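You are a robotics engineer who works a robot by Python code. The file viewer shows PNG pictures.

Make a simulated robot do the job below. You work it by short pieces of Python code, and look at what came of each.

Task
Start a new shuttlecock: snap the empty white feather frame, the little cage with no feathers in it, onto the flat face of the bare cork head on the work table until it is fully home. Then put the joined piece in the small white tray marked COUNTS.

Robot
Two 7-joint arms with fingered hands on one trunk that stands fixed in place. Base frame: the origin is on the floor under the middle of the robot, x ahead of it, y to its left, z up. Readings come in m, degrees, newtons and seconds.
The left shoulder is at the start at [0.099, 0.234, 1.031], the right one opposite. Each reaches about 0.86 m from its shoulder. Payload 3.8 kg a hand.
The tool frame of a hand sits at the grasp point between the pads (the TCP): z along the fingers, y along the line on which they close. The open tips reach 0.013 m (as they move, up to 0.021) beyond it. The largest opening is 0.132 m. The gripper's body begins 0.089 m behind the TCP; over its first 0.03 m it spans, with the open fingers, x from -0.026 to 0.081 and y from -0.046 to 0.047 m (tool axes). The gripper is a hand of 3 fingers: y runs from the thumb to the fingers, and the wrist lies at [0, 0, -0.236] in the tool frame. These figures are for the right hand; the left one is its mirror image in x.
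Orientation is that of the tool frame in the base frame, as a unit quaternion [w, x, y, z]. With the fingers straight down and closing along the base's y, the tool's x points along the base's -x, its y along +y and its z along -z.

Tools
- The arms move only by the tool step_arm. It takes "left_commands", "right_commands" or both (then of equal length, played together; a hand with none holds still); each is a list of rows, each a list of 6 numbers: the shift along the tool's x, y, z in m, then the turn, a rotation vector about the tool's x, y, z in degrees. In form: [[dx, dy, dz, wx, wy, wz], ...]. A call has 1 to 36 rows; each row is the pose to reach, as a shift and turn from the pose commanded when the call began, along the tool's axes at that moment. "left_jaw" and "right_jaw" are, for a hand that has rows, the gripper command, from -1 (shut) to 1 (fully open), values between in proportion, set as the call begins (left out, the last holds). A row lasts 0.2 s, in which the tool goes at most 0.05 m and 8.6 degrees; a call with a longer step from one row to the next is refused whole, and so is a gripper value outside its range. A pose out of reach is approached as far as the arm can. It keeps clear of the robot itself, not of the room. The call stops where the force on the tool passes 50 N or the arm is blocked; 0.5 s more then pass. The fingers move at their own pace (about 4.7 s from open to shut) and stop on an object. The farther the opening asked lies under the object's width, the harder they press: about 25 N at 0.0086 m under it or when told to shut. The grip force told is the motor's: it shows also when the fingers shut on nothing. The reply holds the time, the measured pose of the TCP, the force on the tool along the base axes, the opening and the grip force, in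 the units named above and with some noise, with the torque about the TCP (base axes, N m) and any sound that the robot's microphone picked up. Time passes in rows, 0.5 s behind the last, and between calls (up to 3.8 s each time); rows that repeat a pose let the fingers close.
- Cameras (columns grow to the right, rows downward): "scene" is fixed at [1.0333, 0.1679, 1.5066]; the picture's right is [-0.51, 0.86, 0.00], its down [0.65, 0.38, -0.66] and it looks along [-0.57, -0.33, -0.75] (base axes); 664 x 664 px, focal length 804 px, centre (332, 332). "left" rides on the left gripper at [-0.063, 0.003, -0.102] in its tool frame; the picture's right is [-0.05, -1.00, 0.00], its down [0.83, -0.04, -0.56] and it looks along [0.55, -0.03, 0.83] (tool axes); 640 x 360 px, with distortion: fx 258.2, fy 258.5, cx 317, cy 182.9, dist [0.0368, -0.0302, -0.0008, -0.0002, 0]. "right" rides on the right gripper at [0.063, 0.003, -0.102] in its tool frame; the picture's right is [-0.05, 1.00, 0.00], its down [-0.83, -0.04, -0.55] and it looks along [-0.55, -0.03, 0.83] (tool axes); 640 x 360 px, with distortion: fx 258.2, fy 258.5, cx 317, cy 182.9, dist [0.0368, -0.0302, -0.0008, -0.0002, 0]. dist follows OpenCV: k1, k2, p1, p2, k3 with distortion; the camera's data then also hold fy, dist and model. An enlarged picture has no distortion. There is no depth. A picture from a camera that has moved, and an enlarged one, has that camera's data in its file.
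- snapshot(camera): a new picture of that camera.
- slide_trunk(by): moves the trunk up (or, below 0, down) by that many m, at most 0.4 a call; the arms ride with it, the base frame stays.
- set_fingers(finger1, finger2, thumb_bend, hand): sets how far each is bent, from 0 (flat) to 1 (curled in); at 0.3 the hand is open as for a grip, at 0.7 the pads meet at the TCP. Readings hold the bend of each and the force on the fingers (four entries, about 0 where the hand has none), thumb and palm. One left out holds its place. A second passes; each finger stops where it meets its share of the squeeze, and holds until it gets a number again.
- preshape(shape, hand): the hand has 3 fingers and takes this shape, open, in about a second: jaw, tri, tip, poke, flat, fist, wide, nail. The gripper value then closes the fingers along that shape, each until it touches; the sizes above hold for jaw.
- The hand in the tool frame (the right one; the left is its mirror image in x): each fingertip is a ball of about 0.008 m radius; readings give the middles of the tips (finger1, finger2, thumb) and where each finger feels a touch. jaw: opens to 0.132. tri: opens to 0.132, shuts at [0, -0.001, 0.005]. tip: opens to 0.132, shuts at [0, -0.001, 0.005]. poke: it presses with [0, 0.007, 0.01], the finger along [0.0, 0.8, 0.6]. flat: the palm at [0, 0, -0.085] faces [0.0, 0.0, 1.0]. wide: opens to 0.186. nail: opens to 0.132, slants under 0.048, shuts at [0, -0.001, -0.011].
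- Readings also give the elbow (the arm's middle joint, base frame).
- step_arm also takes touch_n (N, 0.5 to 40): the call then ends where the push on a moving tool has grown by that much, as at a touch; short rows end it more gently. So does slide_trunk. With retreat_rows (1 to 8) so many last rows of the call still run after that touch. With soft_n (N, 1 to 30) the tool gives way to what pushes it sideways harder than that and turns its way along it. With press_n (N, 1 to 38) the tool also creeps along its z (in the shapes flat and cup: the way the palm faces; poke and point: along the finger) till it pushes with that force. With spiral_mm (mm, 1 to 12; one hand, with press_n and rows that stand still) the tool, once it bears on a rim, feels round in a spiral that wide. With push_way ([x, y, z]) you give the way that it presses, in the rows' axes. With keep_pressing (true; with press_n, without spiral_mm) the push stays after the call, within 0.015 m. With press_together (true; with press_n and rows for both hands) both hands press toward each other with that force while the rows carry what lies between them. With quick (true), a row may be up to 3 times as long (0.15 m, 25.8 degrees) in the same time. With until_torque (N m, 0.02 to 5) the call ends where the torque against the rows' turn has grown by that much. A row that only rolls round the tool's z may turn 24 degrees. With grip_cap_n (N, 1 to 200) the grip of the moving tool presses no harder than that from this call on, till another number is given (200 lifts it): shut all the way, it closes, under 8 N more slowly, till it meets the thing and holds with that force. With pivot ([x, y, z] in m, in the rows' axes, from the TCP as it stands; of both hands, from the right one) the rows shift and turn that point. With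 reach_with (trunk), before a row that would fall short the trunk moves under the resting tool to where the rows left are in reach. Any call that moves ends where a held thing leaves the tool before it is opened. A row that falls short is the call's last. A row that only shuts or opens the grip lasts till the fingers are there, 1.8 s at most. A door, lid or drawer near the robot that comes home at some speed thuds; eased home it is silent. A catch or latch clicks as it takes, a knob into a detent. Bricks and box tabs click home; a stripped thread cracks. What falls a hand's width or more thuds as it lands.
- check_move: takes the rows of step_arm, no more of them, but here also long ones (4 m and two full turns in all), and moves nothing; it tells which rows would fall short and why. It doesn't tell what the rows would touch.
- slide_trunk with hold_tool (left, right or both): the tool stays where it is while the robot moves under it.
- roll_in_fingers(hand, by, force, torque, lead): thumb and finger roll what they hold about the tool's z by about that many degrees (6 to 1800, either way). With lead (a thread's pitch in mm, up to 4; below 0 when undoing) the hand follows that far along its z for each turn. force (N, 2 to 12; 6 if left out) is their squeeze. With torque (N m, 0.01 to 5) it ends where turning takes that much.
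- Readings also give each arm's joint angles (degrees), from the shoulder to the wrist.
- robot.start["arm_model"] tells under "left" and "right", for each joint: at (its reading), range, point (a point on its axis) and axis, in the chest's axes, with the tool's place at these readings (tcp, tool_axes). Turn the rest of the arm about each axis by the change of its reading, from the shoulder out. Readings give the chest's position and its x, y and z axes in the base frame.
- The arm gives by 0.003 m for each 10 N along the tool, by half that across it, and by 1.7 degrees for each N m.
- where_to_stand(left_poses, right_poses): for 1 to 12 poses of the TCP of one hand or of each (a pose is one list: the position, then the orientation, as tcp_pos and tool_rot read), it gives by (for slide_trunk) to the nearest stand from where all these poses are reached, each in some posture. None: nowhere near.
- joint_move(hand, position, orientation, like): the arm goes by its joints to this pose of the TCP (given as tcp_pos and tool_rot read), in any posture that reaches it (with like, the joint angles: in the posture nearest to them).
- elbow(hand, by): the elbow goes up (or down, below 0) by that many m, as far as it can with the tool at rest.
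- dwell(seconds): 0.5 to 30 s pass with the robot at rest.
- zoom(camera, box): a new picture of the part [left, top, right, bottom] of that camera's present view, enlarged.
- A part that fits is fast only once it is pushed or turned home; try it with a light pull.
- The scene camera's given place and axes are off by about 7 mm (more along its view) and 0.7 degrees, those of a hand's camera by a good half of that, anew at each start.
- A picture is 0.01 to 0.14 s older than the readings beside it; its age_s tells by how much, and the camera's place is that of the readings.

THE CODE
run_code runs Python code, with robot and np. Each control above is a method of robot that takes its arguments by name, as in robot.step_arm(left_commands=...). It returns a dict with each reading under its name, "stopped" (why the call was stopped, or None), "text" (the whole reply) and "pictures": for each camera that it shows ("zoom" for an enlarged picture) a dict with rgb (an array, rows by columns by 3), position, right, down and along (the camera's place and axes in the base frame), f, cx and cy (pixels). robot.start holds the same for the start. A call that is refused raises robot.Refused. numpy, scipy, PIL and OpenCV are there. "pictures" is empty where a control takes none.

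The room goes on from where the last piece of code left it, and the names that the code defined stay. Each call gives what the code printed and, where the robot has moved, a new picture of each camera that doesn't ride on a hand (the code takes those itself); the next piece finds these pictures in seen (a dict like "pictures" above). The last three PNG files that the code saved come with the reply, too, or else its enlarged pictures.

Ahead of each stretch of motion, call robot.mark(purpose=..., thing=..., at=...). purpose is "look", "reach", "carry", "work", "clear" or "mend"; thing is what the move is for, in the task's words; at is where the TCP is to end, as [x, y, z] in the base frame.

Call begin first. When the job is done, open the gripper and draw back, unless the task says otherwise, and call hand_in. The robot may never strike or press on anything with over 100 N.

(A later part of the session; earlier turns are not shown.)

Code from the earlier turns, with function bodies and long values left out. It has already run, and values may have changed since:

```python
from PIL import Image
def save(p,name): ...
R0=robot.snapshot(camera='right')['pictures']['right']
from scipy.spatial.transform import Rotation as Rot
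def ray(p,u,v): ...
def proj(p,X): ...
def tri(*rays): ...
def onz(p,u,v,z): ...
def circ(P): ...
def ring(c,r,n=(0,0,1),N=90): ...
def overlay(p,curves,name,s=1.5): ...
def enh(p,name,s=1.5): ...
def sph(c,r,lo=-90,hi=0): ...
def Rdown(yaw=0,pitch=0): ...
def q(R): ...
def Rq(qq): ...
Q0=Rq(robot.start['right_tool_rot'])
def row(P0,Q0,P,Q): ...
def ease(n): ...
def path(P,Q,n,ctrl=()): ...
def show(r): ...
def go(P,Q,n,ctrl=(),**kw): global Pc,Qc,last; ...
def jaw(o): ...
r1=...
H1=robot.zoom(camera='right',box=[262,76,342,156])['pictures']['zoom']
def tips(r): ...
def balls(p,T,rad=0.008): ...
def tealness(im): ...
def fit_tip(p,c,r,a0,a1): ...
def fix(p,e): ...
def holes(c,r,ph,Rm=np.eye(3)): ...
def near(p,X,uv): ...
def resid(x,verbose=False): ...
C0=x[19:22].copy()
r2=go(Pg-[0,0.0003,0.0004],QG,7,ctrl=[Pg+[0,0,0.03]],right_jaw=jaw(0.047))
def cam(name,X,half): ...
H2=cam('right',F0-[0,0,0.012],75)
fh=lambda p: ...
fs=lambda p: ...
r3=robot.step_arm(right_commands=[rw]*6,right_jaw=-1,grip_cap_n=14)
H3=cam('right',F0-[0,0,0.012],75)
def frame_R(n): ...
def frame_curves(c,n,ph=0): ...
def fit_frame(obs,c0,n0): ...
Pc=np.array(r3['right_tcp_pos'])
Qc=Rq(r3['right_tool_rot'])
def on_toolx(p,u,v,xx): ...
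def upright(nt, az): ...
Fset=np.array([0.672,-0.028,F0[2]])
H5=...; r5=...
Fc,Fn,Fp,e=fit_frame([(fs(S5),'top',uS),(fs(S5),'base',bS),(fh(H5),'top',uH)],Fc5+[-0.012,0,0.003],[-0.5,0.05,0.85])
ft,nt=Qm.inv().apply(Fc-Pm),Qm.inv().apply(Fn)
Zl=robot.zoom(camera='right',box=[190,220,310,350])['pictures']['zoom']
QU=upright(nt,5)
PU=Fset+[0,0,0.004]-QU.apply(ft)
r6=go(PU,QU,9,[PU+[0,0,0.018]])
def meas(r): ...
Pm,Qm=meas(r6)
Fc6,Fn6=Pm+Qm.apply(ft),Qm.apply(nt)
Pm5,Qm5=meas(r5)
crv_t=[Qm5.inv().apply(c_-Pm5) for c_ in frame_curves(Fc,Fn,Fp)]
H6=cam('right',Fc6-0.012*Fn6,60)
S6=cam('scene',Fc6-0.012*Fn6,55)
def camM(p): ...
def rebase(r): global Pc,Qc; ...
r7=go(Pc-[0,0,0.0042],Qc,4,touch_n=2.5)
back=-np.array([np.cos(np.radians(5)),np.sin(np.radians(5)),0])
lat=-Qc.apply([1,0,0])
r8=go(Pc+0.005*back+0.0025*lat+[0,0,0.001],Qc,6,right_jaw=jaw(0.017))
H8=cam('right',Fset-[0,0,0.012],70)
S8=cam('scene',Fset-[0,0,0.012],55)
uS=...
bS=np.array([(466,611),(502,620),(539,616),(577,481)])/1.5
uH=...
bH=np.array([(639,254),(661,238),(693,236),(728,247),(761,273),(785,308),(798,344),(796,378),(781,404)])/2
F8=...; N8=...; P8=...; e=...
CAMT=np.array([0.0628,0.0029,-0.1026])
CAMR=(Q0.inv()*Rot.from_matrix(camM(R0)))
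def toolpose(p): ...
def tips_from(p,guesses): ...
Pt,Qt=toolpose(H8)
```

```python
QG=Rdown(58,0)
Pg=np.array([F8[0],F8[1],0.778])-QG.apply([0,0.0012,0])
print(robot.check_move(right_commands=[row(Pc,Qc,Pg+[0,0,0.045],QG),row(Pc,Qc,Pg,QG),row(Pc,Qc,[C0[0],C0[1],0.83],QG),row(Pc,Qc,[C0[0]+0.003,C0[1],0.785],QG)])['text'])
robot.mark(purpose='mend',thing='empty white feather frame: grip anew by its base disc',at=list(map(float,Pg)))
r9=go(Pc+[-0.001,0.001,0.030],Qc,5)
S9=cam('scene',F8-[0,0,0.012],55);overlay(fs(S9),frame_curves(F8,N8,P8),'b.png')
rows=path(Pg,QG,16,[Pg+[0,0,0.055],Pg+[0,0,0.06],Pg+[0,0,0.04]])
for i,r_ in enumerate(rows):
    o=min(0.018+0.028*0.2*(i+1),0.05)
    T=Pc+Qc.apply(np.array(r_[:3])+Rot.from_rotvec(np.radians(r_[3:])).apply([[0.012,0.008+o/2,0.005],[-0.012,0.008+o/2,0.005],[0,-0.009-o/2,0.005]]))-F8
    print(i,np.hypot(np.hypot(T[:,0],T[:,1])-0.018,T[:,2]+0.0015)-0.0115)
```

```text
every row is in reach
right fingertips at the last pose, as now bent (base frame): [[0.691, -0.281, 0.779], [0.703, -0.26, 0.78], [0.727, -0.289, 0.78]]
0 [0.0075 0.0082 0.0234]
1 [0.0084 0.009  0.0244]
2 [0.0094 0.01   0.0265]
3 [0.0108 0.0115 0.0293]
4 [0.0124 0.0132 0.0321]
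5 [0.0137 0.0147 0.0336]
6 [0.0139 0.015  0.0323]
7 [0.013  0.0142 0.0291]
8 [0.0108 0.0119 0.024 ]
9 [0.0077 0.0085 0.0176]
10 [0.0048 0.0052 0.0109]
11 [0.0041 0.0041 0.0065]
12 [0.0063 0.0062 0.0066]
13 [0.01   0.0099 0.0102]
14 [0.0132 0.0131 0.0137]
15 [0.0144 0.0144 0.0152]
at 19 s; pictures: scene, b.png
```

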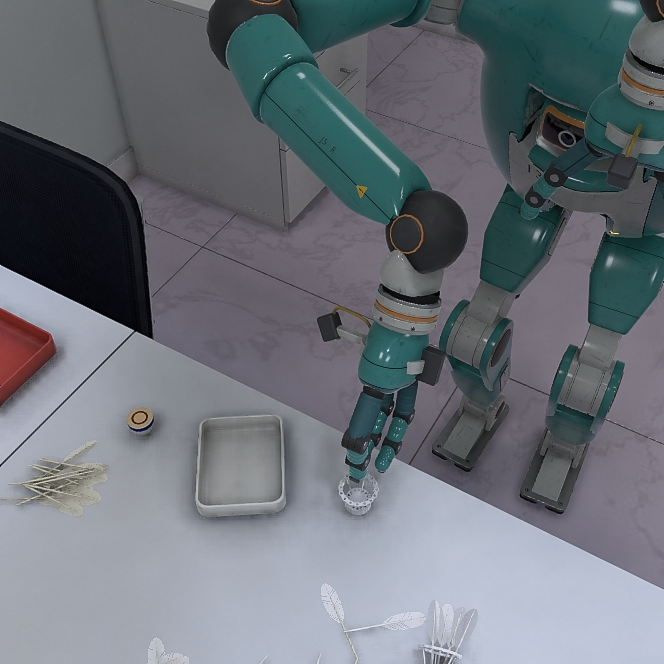

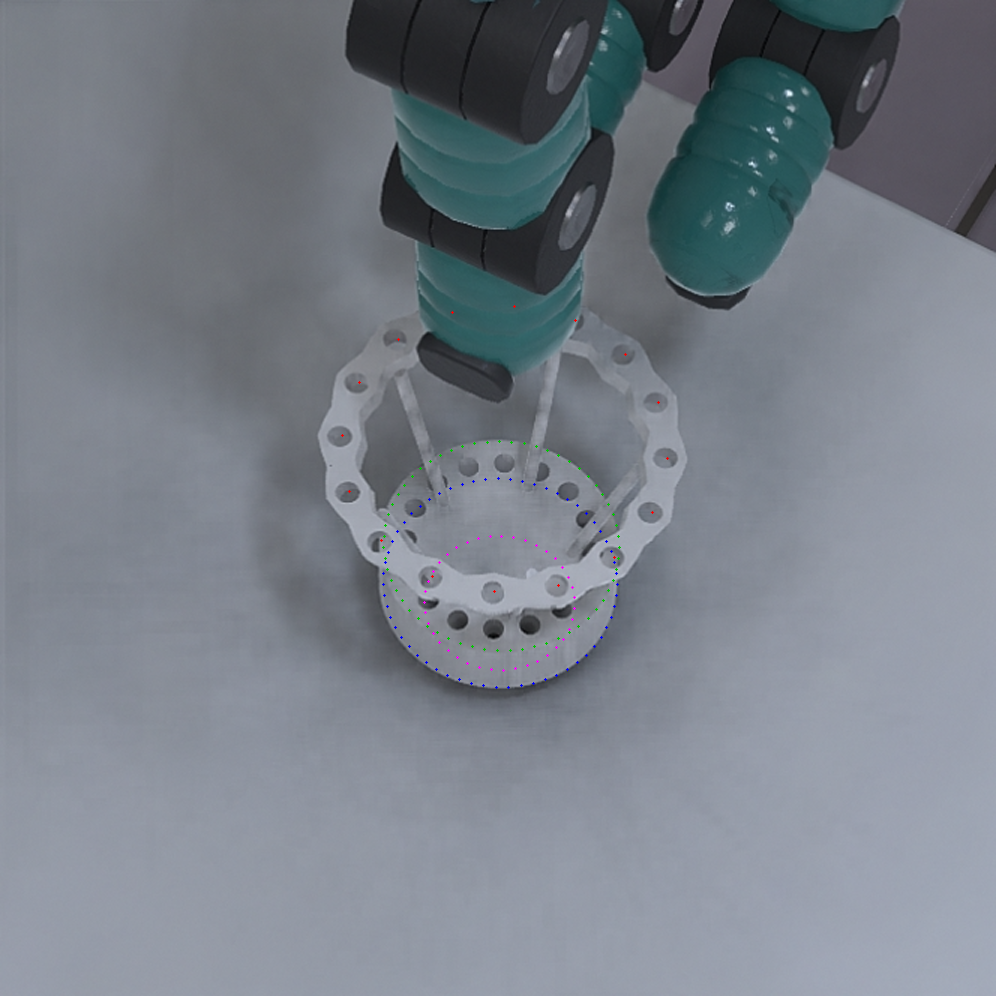

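```python
rows=path(Pg,QG,16,[Pg+[0,0,0.055],Pg+[0,0,0.06],Pg+[0,0,0.04]])
rv=np.array(rows[-1][3:]);e_=np.r_[ease(11),np.ones(5)]
rows=[r_[:3]+list(rv*s) for r_,s in zip(rows,e_)]
r10=robot.step_arm(right_commands=rows,right_jaw=jaw(0.055));Pc,Qc=Pg.copy(),QG;rebase(r10);show(r10)
H10=cam('right',F8-[0,0,0.015],75);S10=cam('scene',F8-[0,0,0.015],60)
overlay(fh(H10),frame_curves(F8,N8,P8),'a.png',2);overlay(fs(S10),frame_curves(F8,N8,P8),'b.png')
print(toolpose(H10)[0],Pc)
```

```text
stopped None
time_s 22.3
right_tcp_pos [0.67, -0.0303, 0.7768]
right_tool_rot [-0.002, -0.486, 0.874, -0.001]
right_force [0.3, 0.4, -0.2]
right_wrist_torque [0.03, -0.01, -0.01]
right_opening 0.0546
right_gripper_force 0.0
right_finger forces [0.1, 0.0, 0.1, 0.0, 0.0, 0.1]
right_fingertips [[0.0114, 0.0357, 0.0047], [-0.0121, 0.0338, 0.0051], [-0.0001, -0.0361, 0.0035]]
right_joint angles [120.3, 23.3, -82.3, 35.6, 95.8, -86.1, -110.2]
chest position [0.0507, -0.0003, 1.0282]
[ 0.669  -0.0291  0.778 ] [ 0.6713 -0.028   0.778 ]
at 22 s; pictures: scene, a.png, b.png
```

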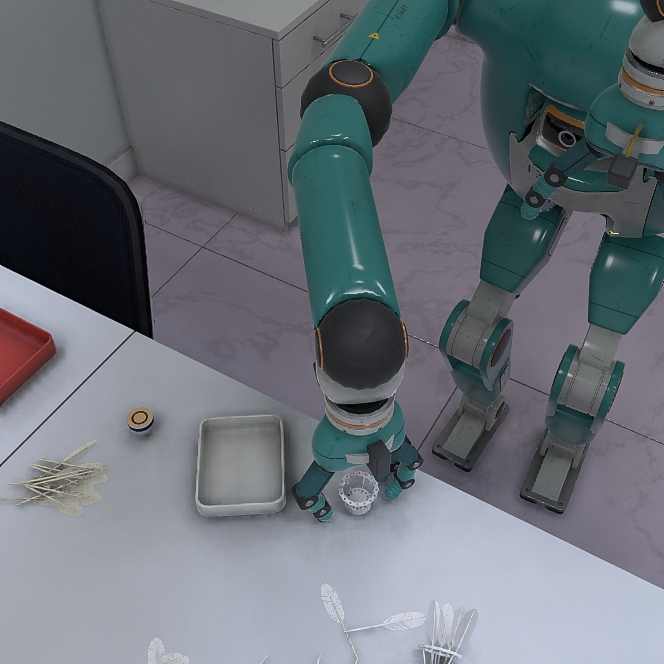

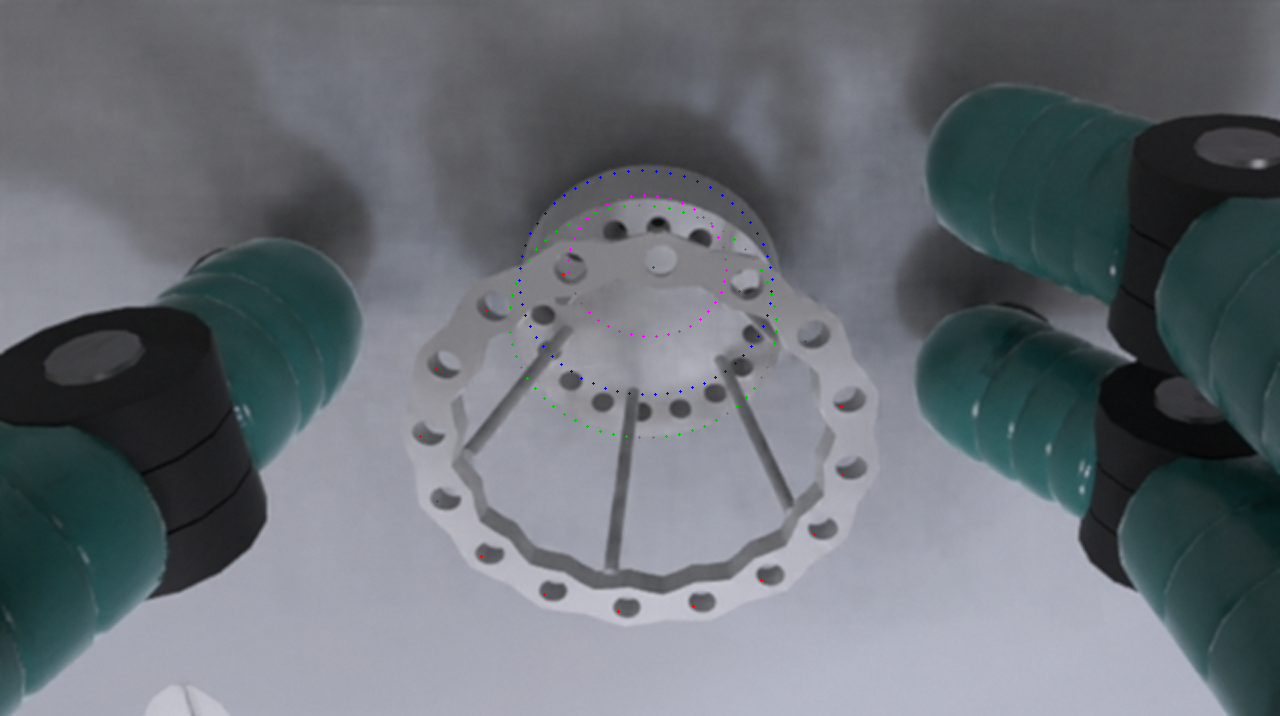

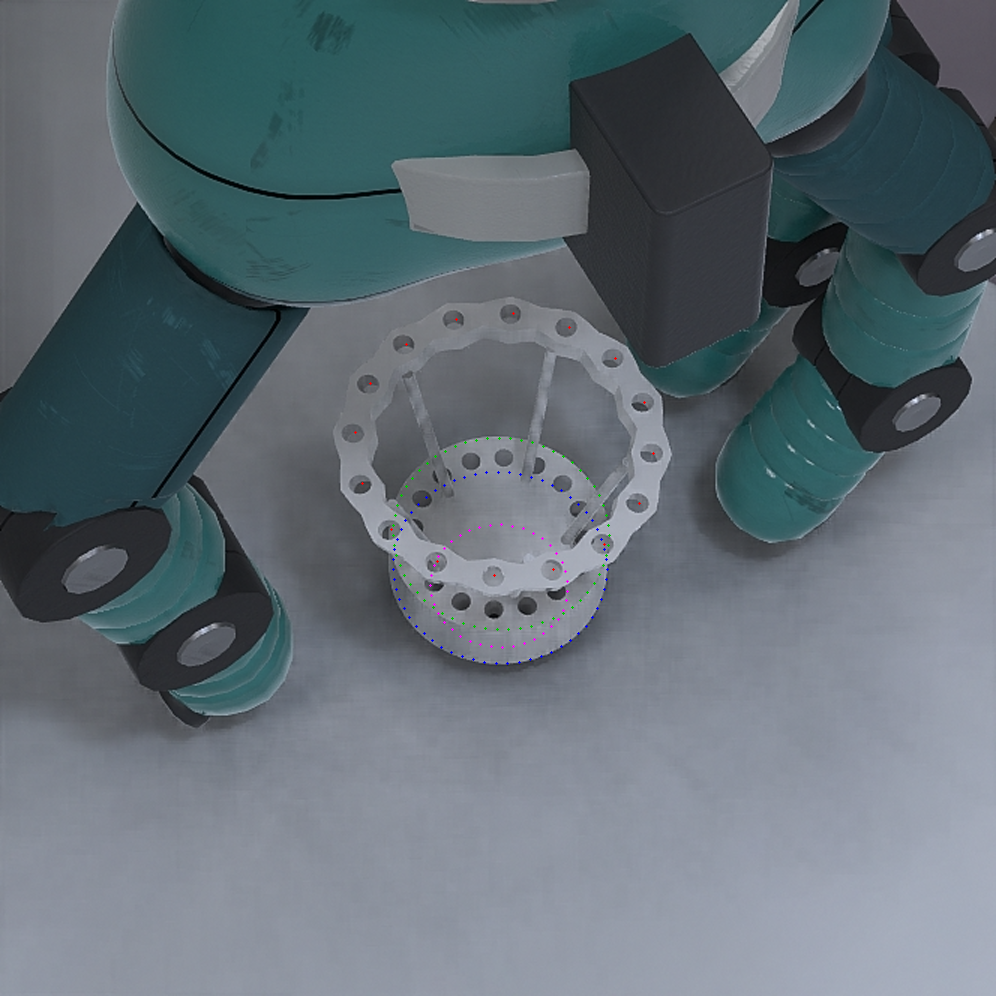

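```python
uH=np.array([(660,259),(745,283),(813,333),(849,399),(851,468),(823,529),(770,575),(702,601),(627,607),(553,591),(489,553),(445,498),(429,432),(444,364),(494,305),(570,268)])/2
bH=np.array([(614,231),(657,227),(700,238),(543,315),(571,381),(603,402),(680,408),(715,393)])/2
uS=np.array([(510,313),(565,327),(612,358),(642,402),(650,453),(636,503),(601,544),(552,569),(493,576),(436,562),(388,530),(359,485),(352,433),(368,384),(403,344),(453,320)])/1.5
bS=np.array([(421,498),(470,461),(503,457),(562,483),(461,601),(494,609),(526,606)])/1.5
F10,N10,P10,e=fit_frame([(fs(S10),'top',uS),(fs(S10),'base',bS),(fh(H10),'top',uH),(fh(H10),'base',bH)],F8,[0,0.001,1]);print(F10,N10,e)
print('hand only',fit_frame([(fh(H10),'top',uH),(fh(H10),'base',bH)],F8,[0,0.001,1]))
Pt,Qt=toolpose(H10)
for a,b in ((((990/2,380/2),37,130,250),((778/1.5,482/1.5),41,60,200)),(((278/2,322/2),42,-100,30),((225/1.5,648/1.5),45,-10,95))):
    u1,an1,re1=fit_tip(H10,*a);u2,an2,re2=fit_tip(S10,*b)
    X,e=tri(ray(fh(H10),*u1),ray(fs(S10),*u2));print('tool',Qt.inv().apply(X-Pt),'over table',X[2]-F10[2]+0.0344,e[0],re1,re2)
print(tips_from(H10,[(1010,168,84),(990,380,74),(278,322,84)]))
print('frame in tool',Qt.inv().apply(F10-[0,0,0.0255]-Pt))
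```

```text
[ 0.6699 -0.0274  0.7943] [-0.0013 -0.0001  1.    ] 1.6833737052807516
hand only (array([ 0.6695, -0.0274,  0.7949]), array([-0.0028, -0.0007,  1.    ]), np.float64(0.4607011633393091), np.float64(0.29870222972939786))
tool [-0.0111  0.0342  0.0053] over table 0.012645375397014949 0.00025455951254737603 0.3882529455052169 0.3403134848151189
tool [ 0.0002 -0.0368  0.0046] over table 0.013365568519132967 0.00013418240167912475 0.26444048628091216 0.288004012104634
[[ 0.012   0.0347  0.0056  0.322 ]
 [-0.012   0.0347  0.0065  0.3883]
 [ 0.     -0.0368  0.0049  0.2601]]
frame in tool [-0.002   0.0001  0.0091]
at 22 s; pictures: none, as the robot has not moved
```

```python
r11=go(Pc+Qc.apply([-0.0021,-0.0012,0.0032]),Qc,5,right_jaw=jaw(0.029),touch_n=2.5,grip_cap_n=6);rebase(r11);show(r11)
H11=cam('right',F8-[0,0,0.015],75);S11=cam('scene',F8-[0,0,0.015],60)
overlay(fh(H11),frame_curves(F10,N10,P10),'a.png',2);overlay(fs(S11),frame_curves(F10,N10,P10),'b.png')
Pt,Qt=toolpose(H11);print(Pt,Pc,'disc in tool',Qt.inv().apply(F10-[0,0,0.0255]-Pt))
```

```text
stopped None
time_s 24.2
right_tcp_pos [0.6725, -0.0279, 0.7749]
right_tool_rot [-0.002, -0.486, 0.874, -0.001]
right_force [-0.1, -0.3, 0.6]
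right_wrist_torque [0.0, -0.03, 0.0]
right_opening 0.0285
right_gripper_force 0.1
right_finger forces [0.0, 0.3, 0.0, 0.0, 0.0, 0.0]
right_fingertips [[0.0122, 0.023, 0.0052], [-0.0118, 0.0226, 0.0058], [-0.0003, -0.024, 0.0034]]
right_joint angles [120.2, 21.8, -82.3, 32.6, 95.7, -86.0, -111.6]
chest position [0.0506, -0.0002, 1.0282]
[ 0.6718 -0.0278  0.7753] [ 0.6735 -0.0268  0.7748] disc in tool [0.0007 0.0018 0.0065]
at 24 s; pictures: scene, a.png, b.png
```

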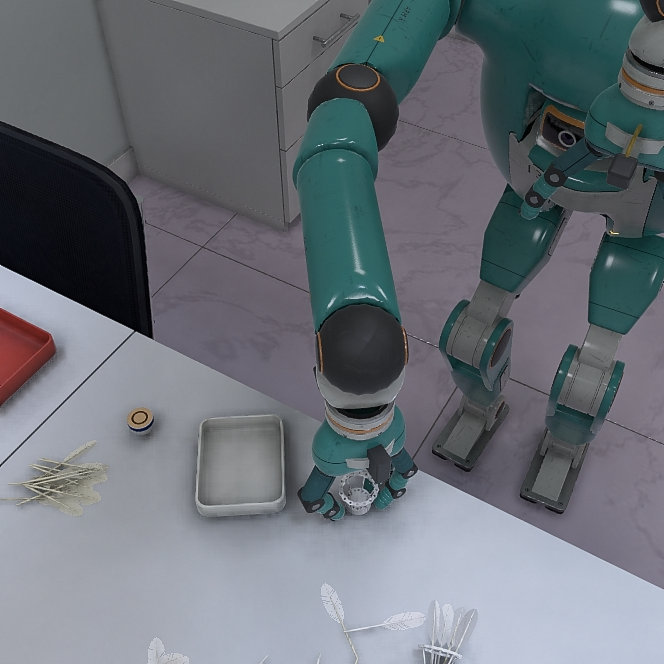

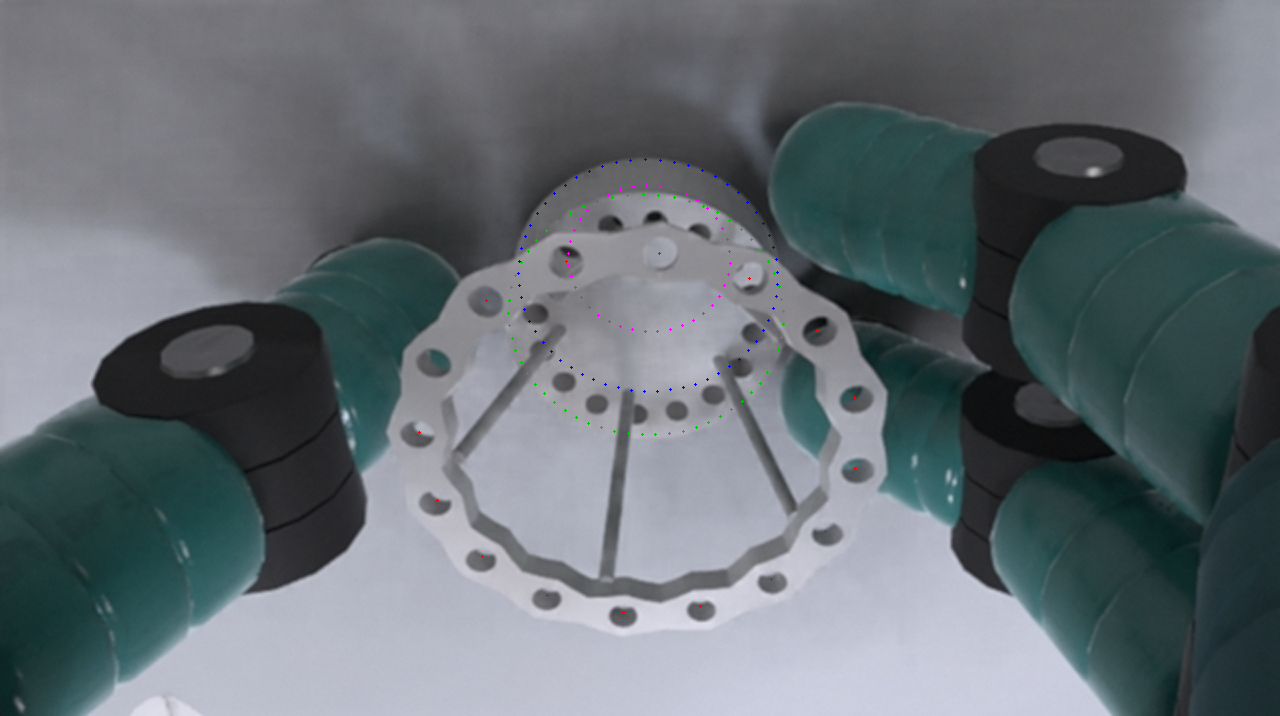

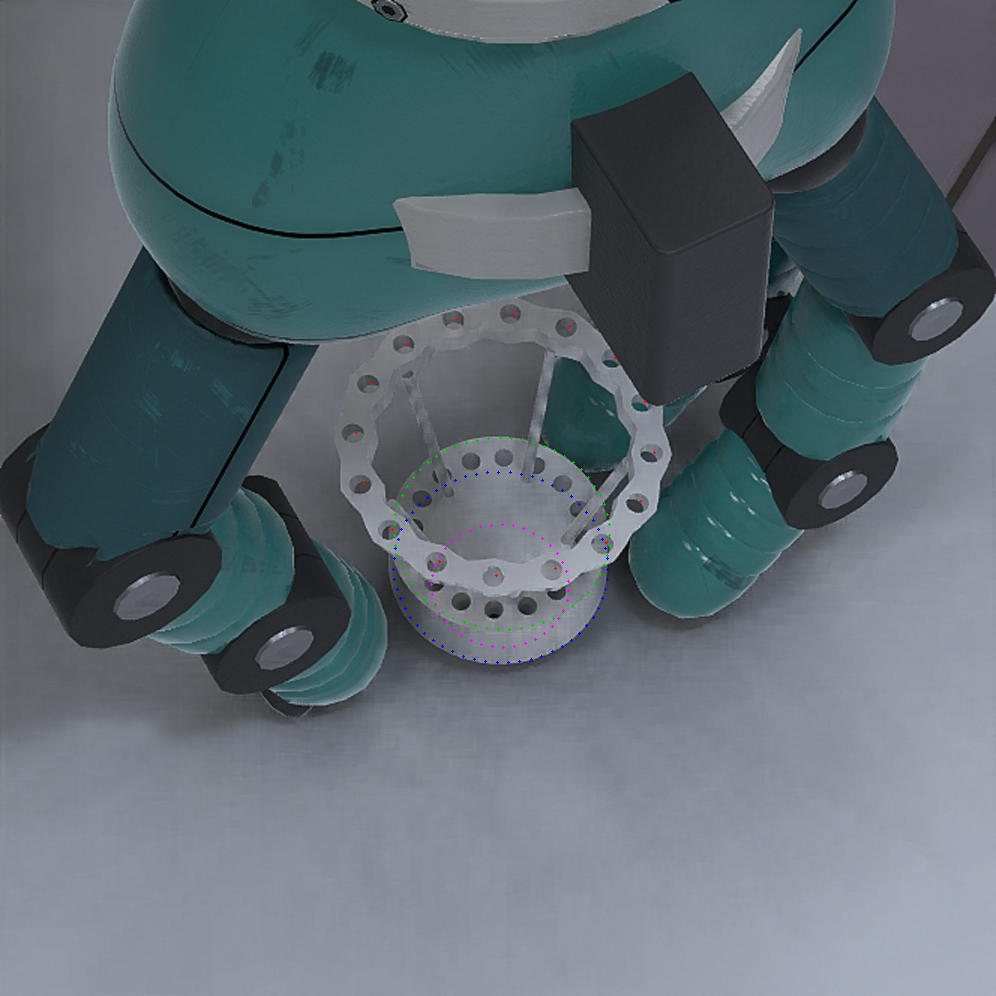

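```python
Qn=Qc*Rot.from_euler('x',-1.5,degrees=True);Pn=Pc+Qc.apply([0.0003,0.0002,0.0005])
rows=path(Pn,Qn,2);rows+= [rows[-1]]*4
r12=robot.step_arm(right_commands=rows,right_jaw=-1,grip_cap_n=6);Pc,Qc=Pn,Qn;rebase(r12);show(r12);print(r12.get('right_touch'))
H12=cam('right',F8-[0,0,0.015],75);S12=cam('scene',F8-[0,0,0.015],60)
overlay(fh(H12),frame_curves(F10,N10,P10),'a.png',2);overlay(fs(S12),frame_curves(F10,N10,P10),'b.png')
Pt,Qt=toolpose(H12);print(Pt,Pc,'disc in tool',Qt.inv().apply(F10-[0,0,0.0255]-Pt))
```

```text
stopped None
time_s 25.5
right_tcp_pos [0.6706, -0.0287, 0.7748]
right_tool_rot [-0.005, -0.486, 0.874, 0.01]
right_force [-0.2, -0.2, 2.0]
right_wrist_torque [-0.04, -0.05, -0.01]
right_opening 0.0195
right_gripper_force 6.0
right_finger forces [2.9, 3.1, 0.1, 0.0, 7.5, 0.0]
right_fingertips [[0.0114, 0.0172, 0.0054], [-0.0116, 0.0159, 0.0049], [-0.0003, -0.0185, 0.0036]]
right_joint angles [120.1, 21.2, -81.6, 30.8, 96.4, -86.7, -113.1]
chest position [0.0506, -0.0003, 1.0282]
[[0.0083, 0.0116, 0.0055], [-0.0074, 0.012, 0.0056], [-0.0005, -0.0146, 0.0055]]
[ 0.671  -0.0272  0.7746] [ 0.6731 -0.027   0.7743] disc in tool [0.0008 0.0006 0.0058]
at 26 s; pictures: scene, a.png, b.png
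```

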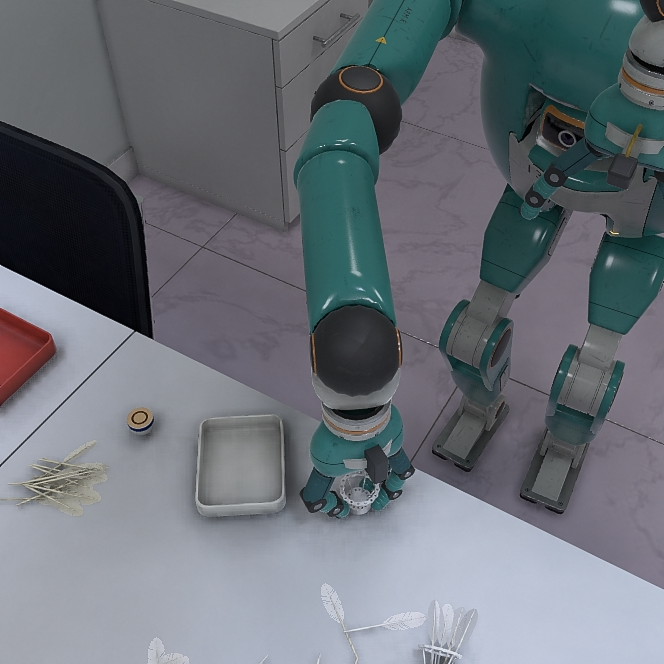

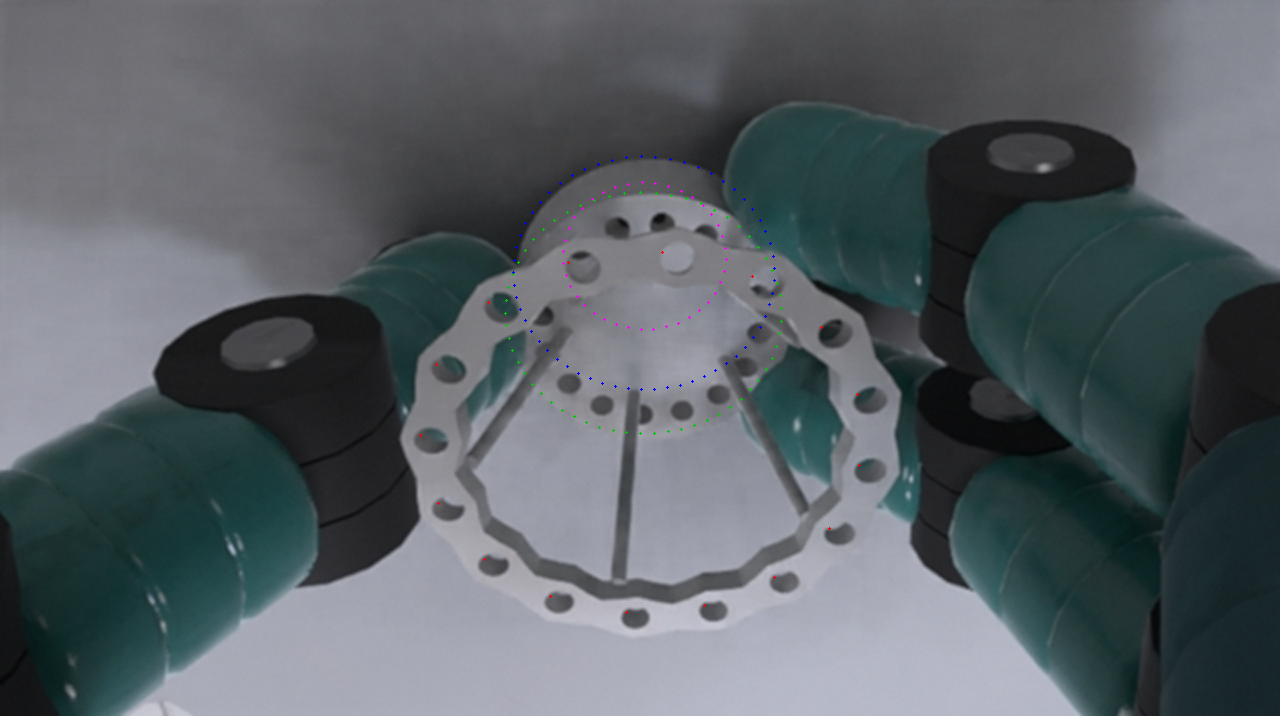

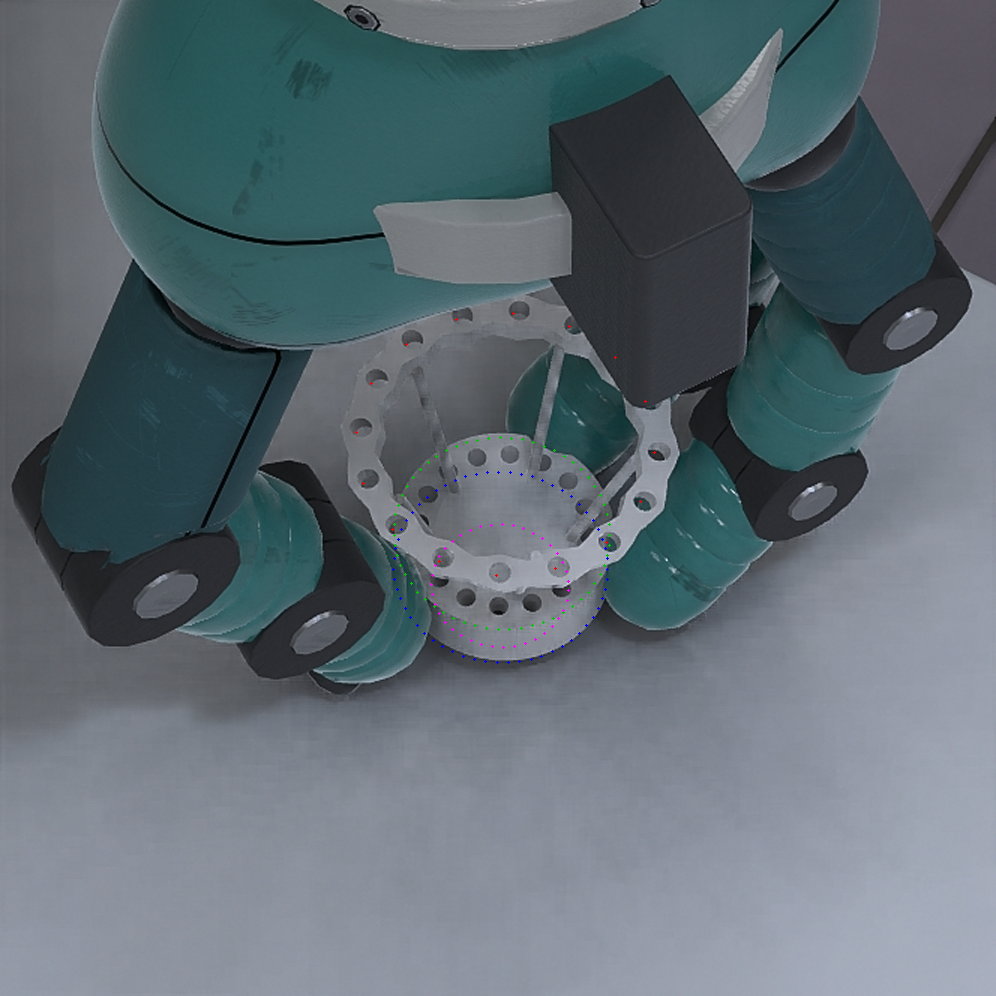

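```python
robot.mark(purpose='carry',thing='empty white feather frame to the cork head',at=[float(C0[0]),float(C0[1]),0.80])
r13=go(Pc+[0,0,0.0007],Qc,4,right_jaw=-1,grip_cap_n=16);rebase(r13);show(r13);print(r13.get('right_touch'))
H13=cam('right',F8-[0,0,0.015],75);S13=cam('scene',F8-[0,0,0.015],60)
overlay(fh(H13),frame_curves(F10,N10,P10),'a.png',2);overlay(fs(S13),frame_curves(F10,N10,P10),'b.png')
```

```text
stopped None
time_s 26.4
right_tcp_pos [0.6728, -0.0266, 0.774]
right_tool_rot [-0.006, -0.487, 0.873, 0.011]
right_force [0.3, -0.4, 0.0]
right_wrist_torque [0.02, 0.01, -0.02]
right_opening 0.0196
right_gripper_force 15.6
right_finger forces [7.2, 8.0, 0.1, 0.0, 14.0, 0.0]
right_fingertips [[0.0114, 0.0172, 0.0054], [-0.0116, 0.0159, 0.0049], [-0.0002, -0.0174, 0.0026]]
right_joint angles [120.1, 20.6, -81.5, 29.5, 96.5, -86.8, -113.7]
chest position [0.0507, -0.0003, 1.0282]
[[0.0083, 0.0118, 0.0059], [-0.0085, 0.0114, 0.0056], [-0.0008, -0.0105, 0.0041]]
at 26 s; pictures: scene, a.png, b.png
```

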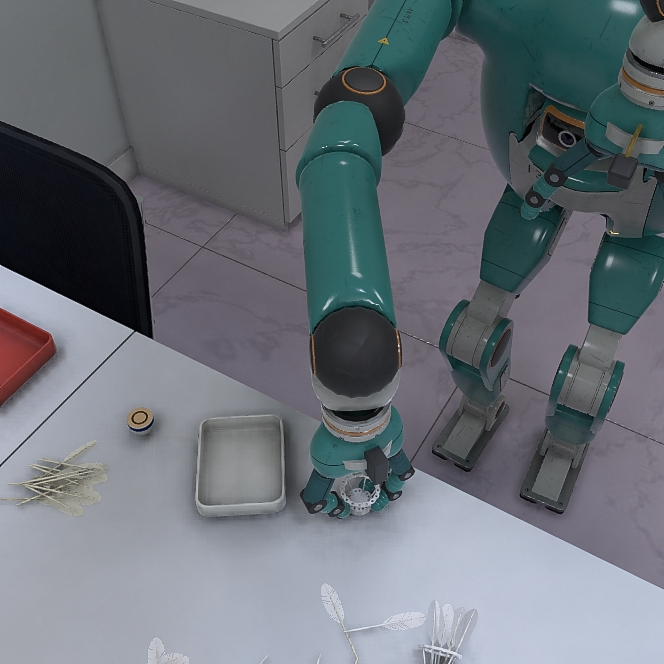

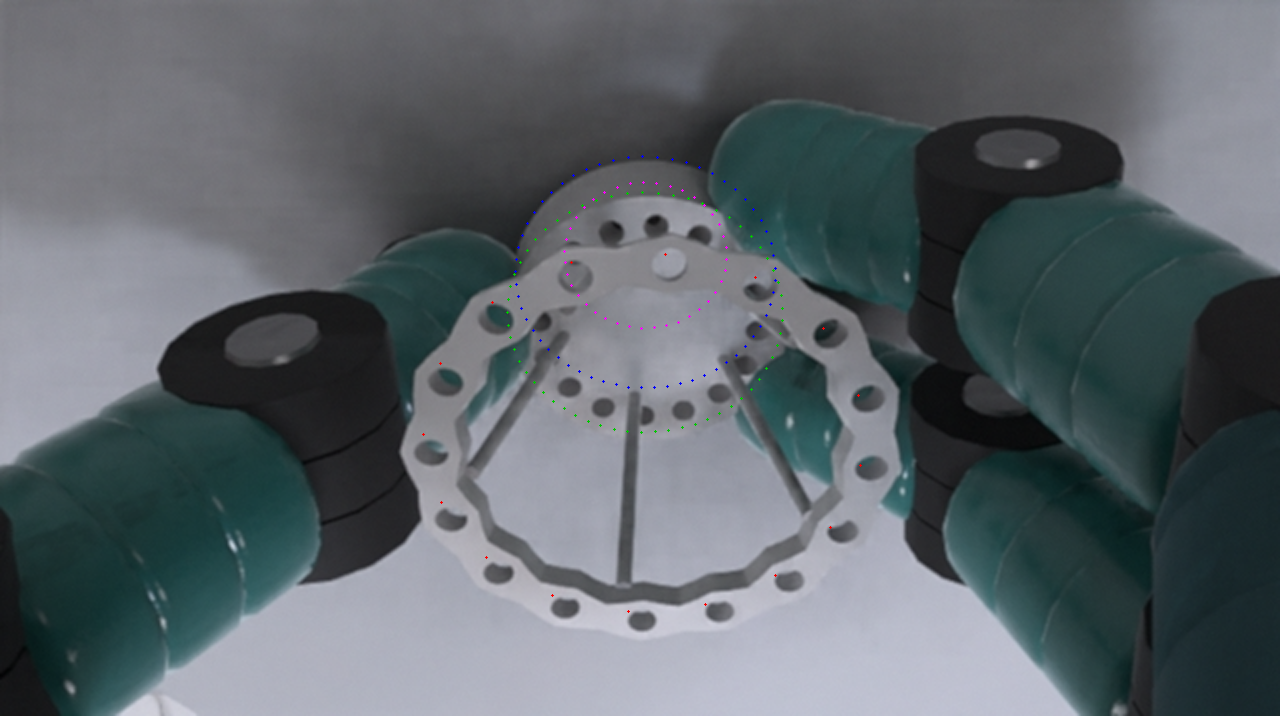

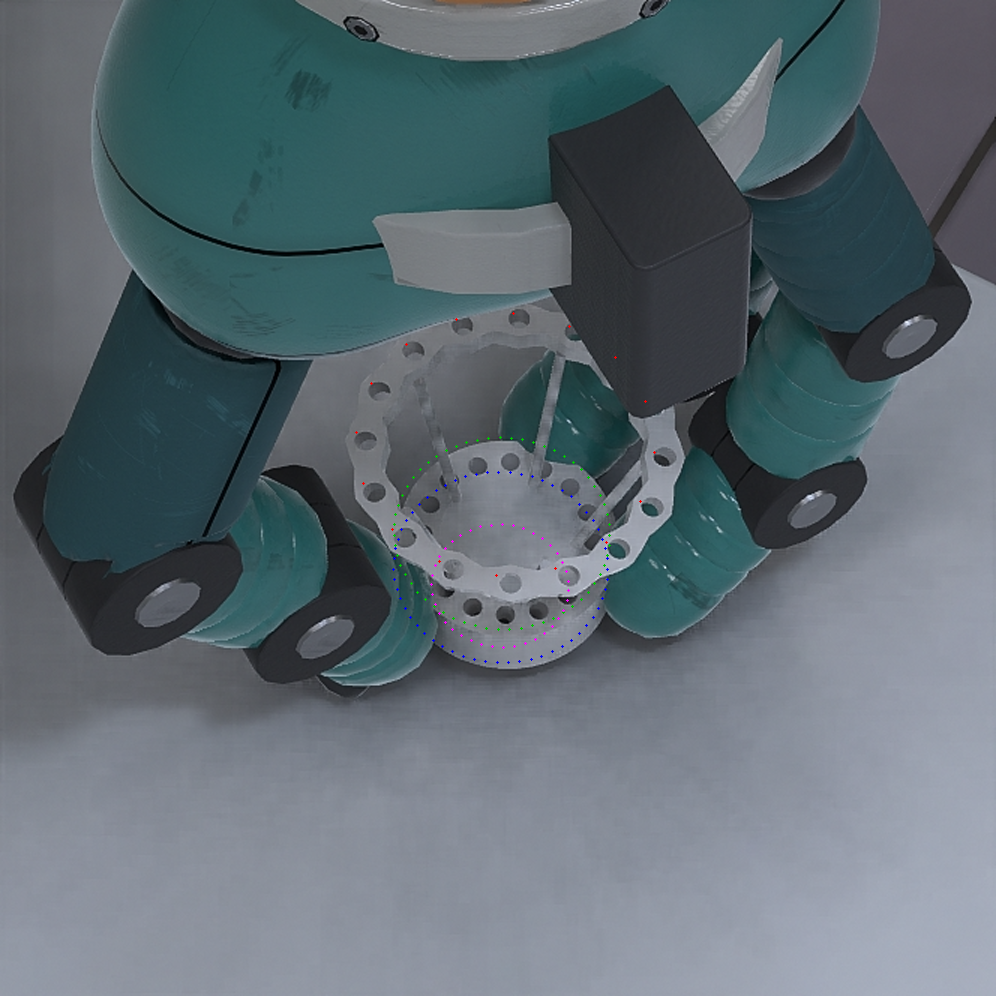

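```python
Pt,Qt=toolpose(H13)
Ph=np.array([C0[0],C0[1],0.833])-Qc.apply([0,0.001,0])
ctrl=[Pc+[0,0,0.07],Pc+[0,-0.02,0.10],Ph+[0,0.01,0.04]]
print(robot.check_move(right_commands=path(Ph,Qc,14,ctrl))['text'].split('\n')[0])
r14=go(Ph,Qc,14,ctrl);rebase(r14);show(r14);print(r14.get('right_touch'))
R14=robot.snapshot(camera='right')['pictures']['right'];enh(R14,'c.png',2)
```

```text
every row is in reach
stopped None
time_s 29.7
right_tcp_pos [0.7098, -0.2797, 0.8324]
right_tool_rot [-0.006, -0.486, 0.874, 0.011]
right_force [-0.2, -0.3, -0.2]
right_wrist_torque [-0.01, -0.02, -0.04]
right_opening 0.0196
right_gripper_force 16.0
right_finger forces [7.2, 8.1, 0.0, 0.0, 13.8, 0.1]
right_fingertips [[0.0113, 0.0157, 0.0049], [-0.0116, 0.0159, 0.0049], [-0.0002, -0.0174, 0.0026]]
right_joint angles [119.2, 41.6, -78.3, 22.2, 94.9, -93.5, -141.3]
chest position [0.0507, -0.0002, 1.0284]
[[0.0082, 0.0115, 0.0049], [-0.0094, 0.0118, 0.0048], [-0.0014, -0.012, 0.0044]]
at 30 s; pictures: scene, c.png
```

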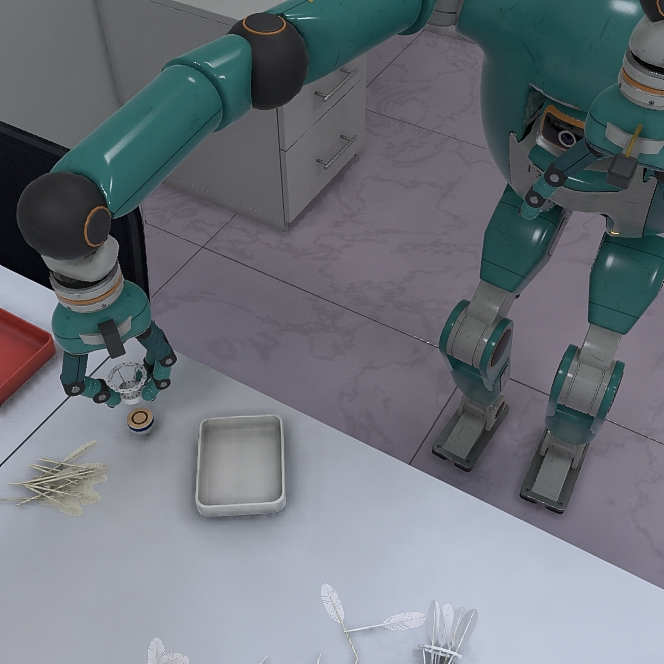

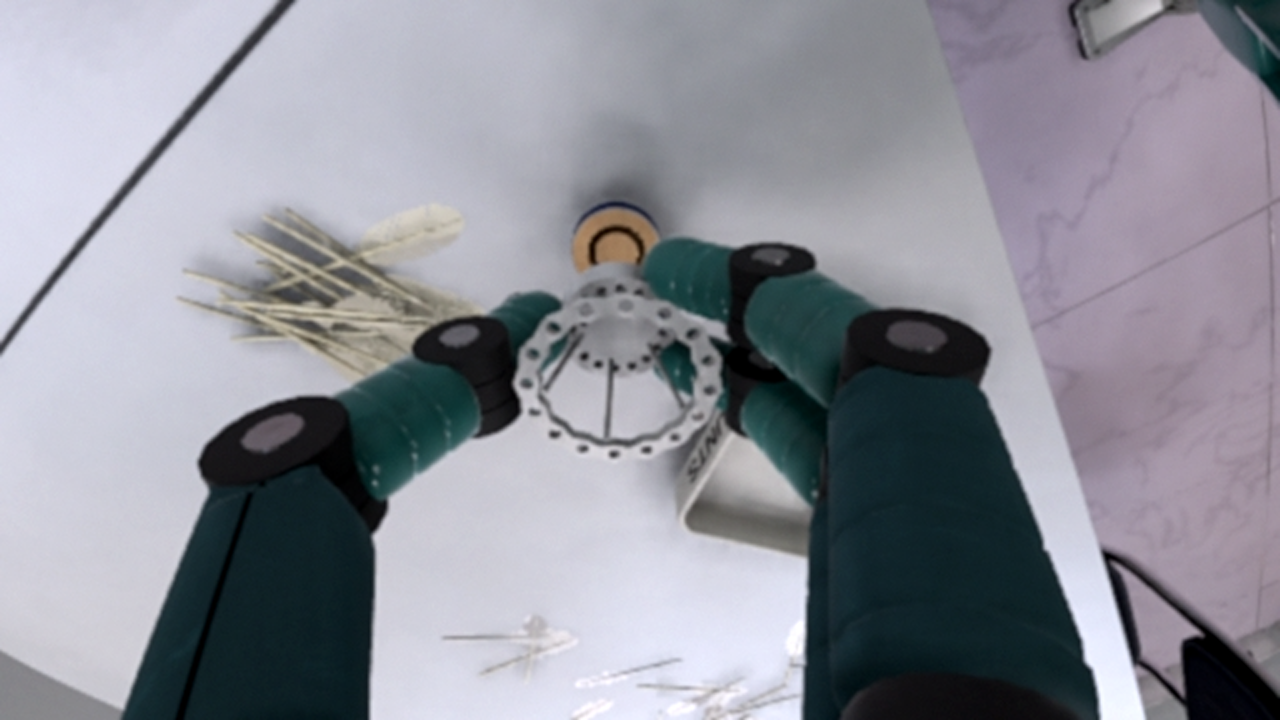

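```python
H14=cam('right',Pc-[0,0,0.012],62);S14=cam('scene',Pc-[0,0,0.018],50)
enh(H14,'a.png',2);enh(S14,'b.png',1.5);print(toolpose(H14)[0],toolpose(R14)[0],Pc)
```

```text
[ 0.7089 -0.2795  0.8336] [ 0.7089 -0.2795  0.8336] [ 0.7098 -0.2788  0.833 ]
at 30 s; pictures: a.png, b.png
```

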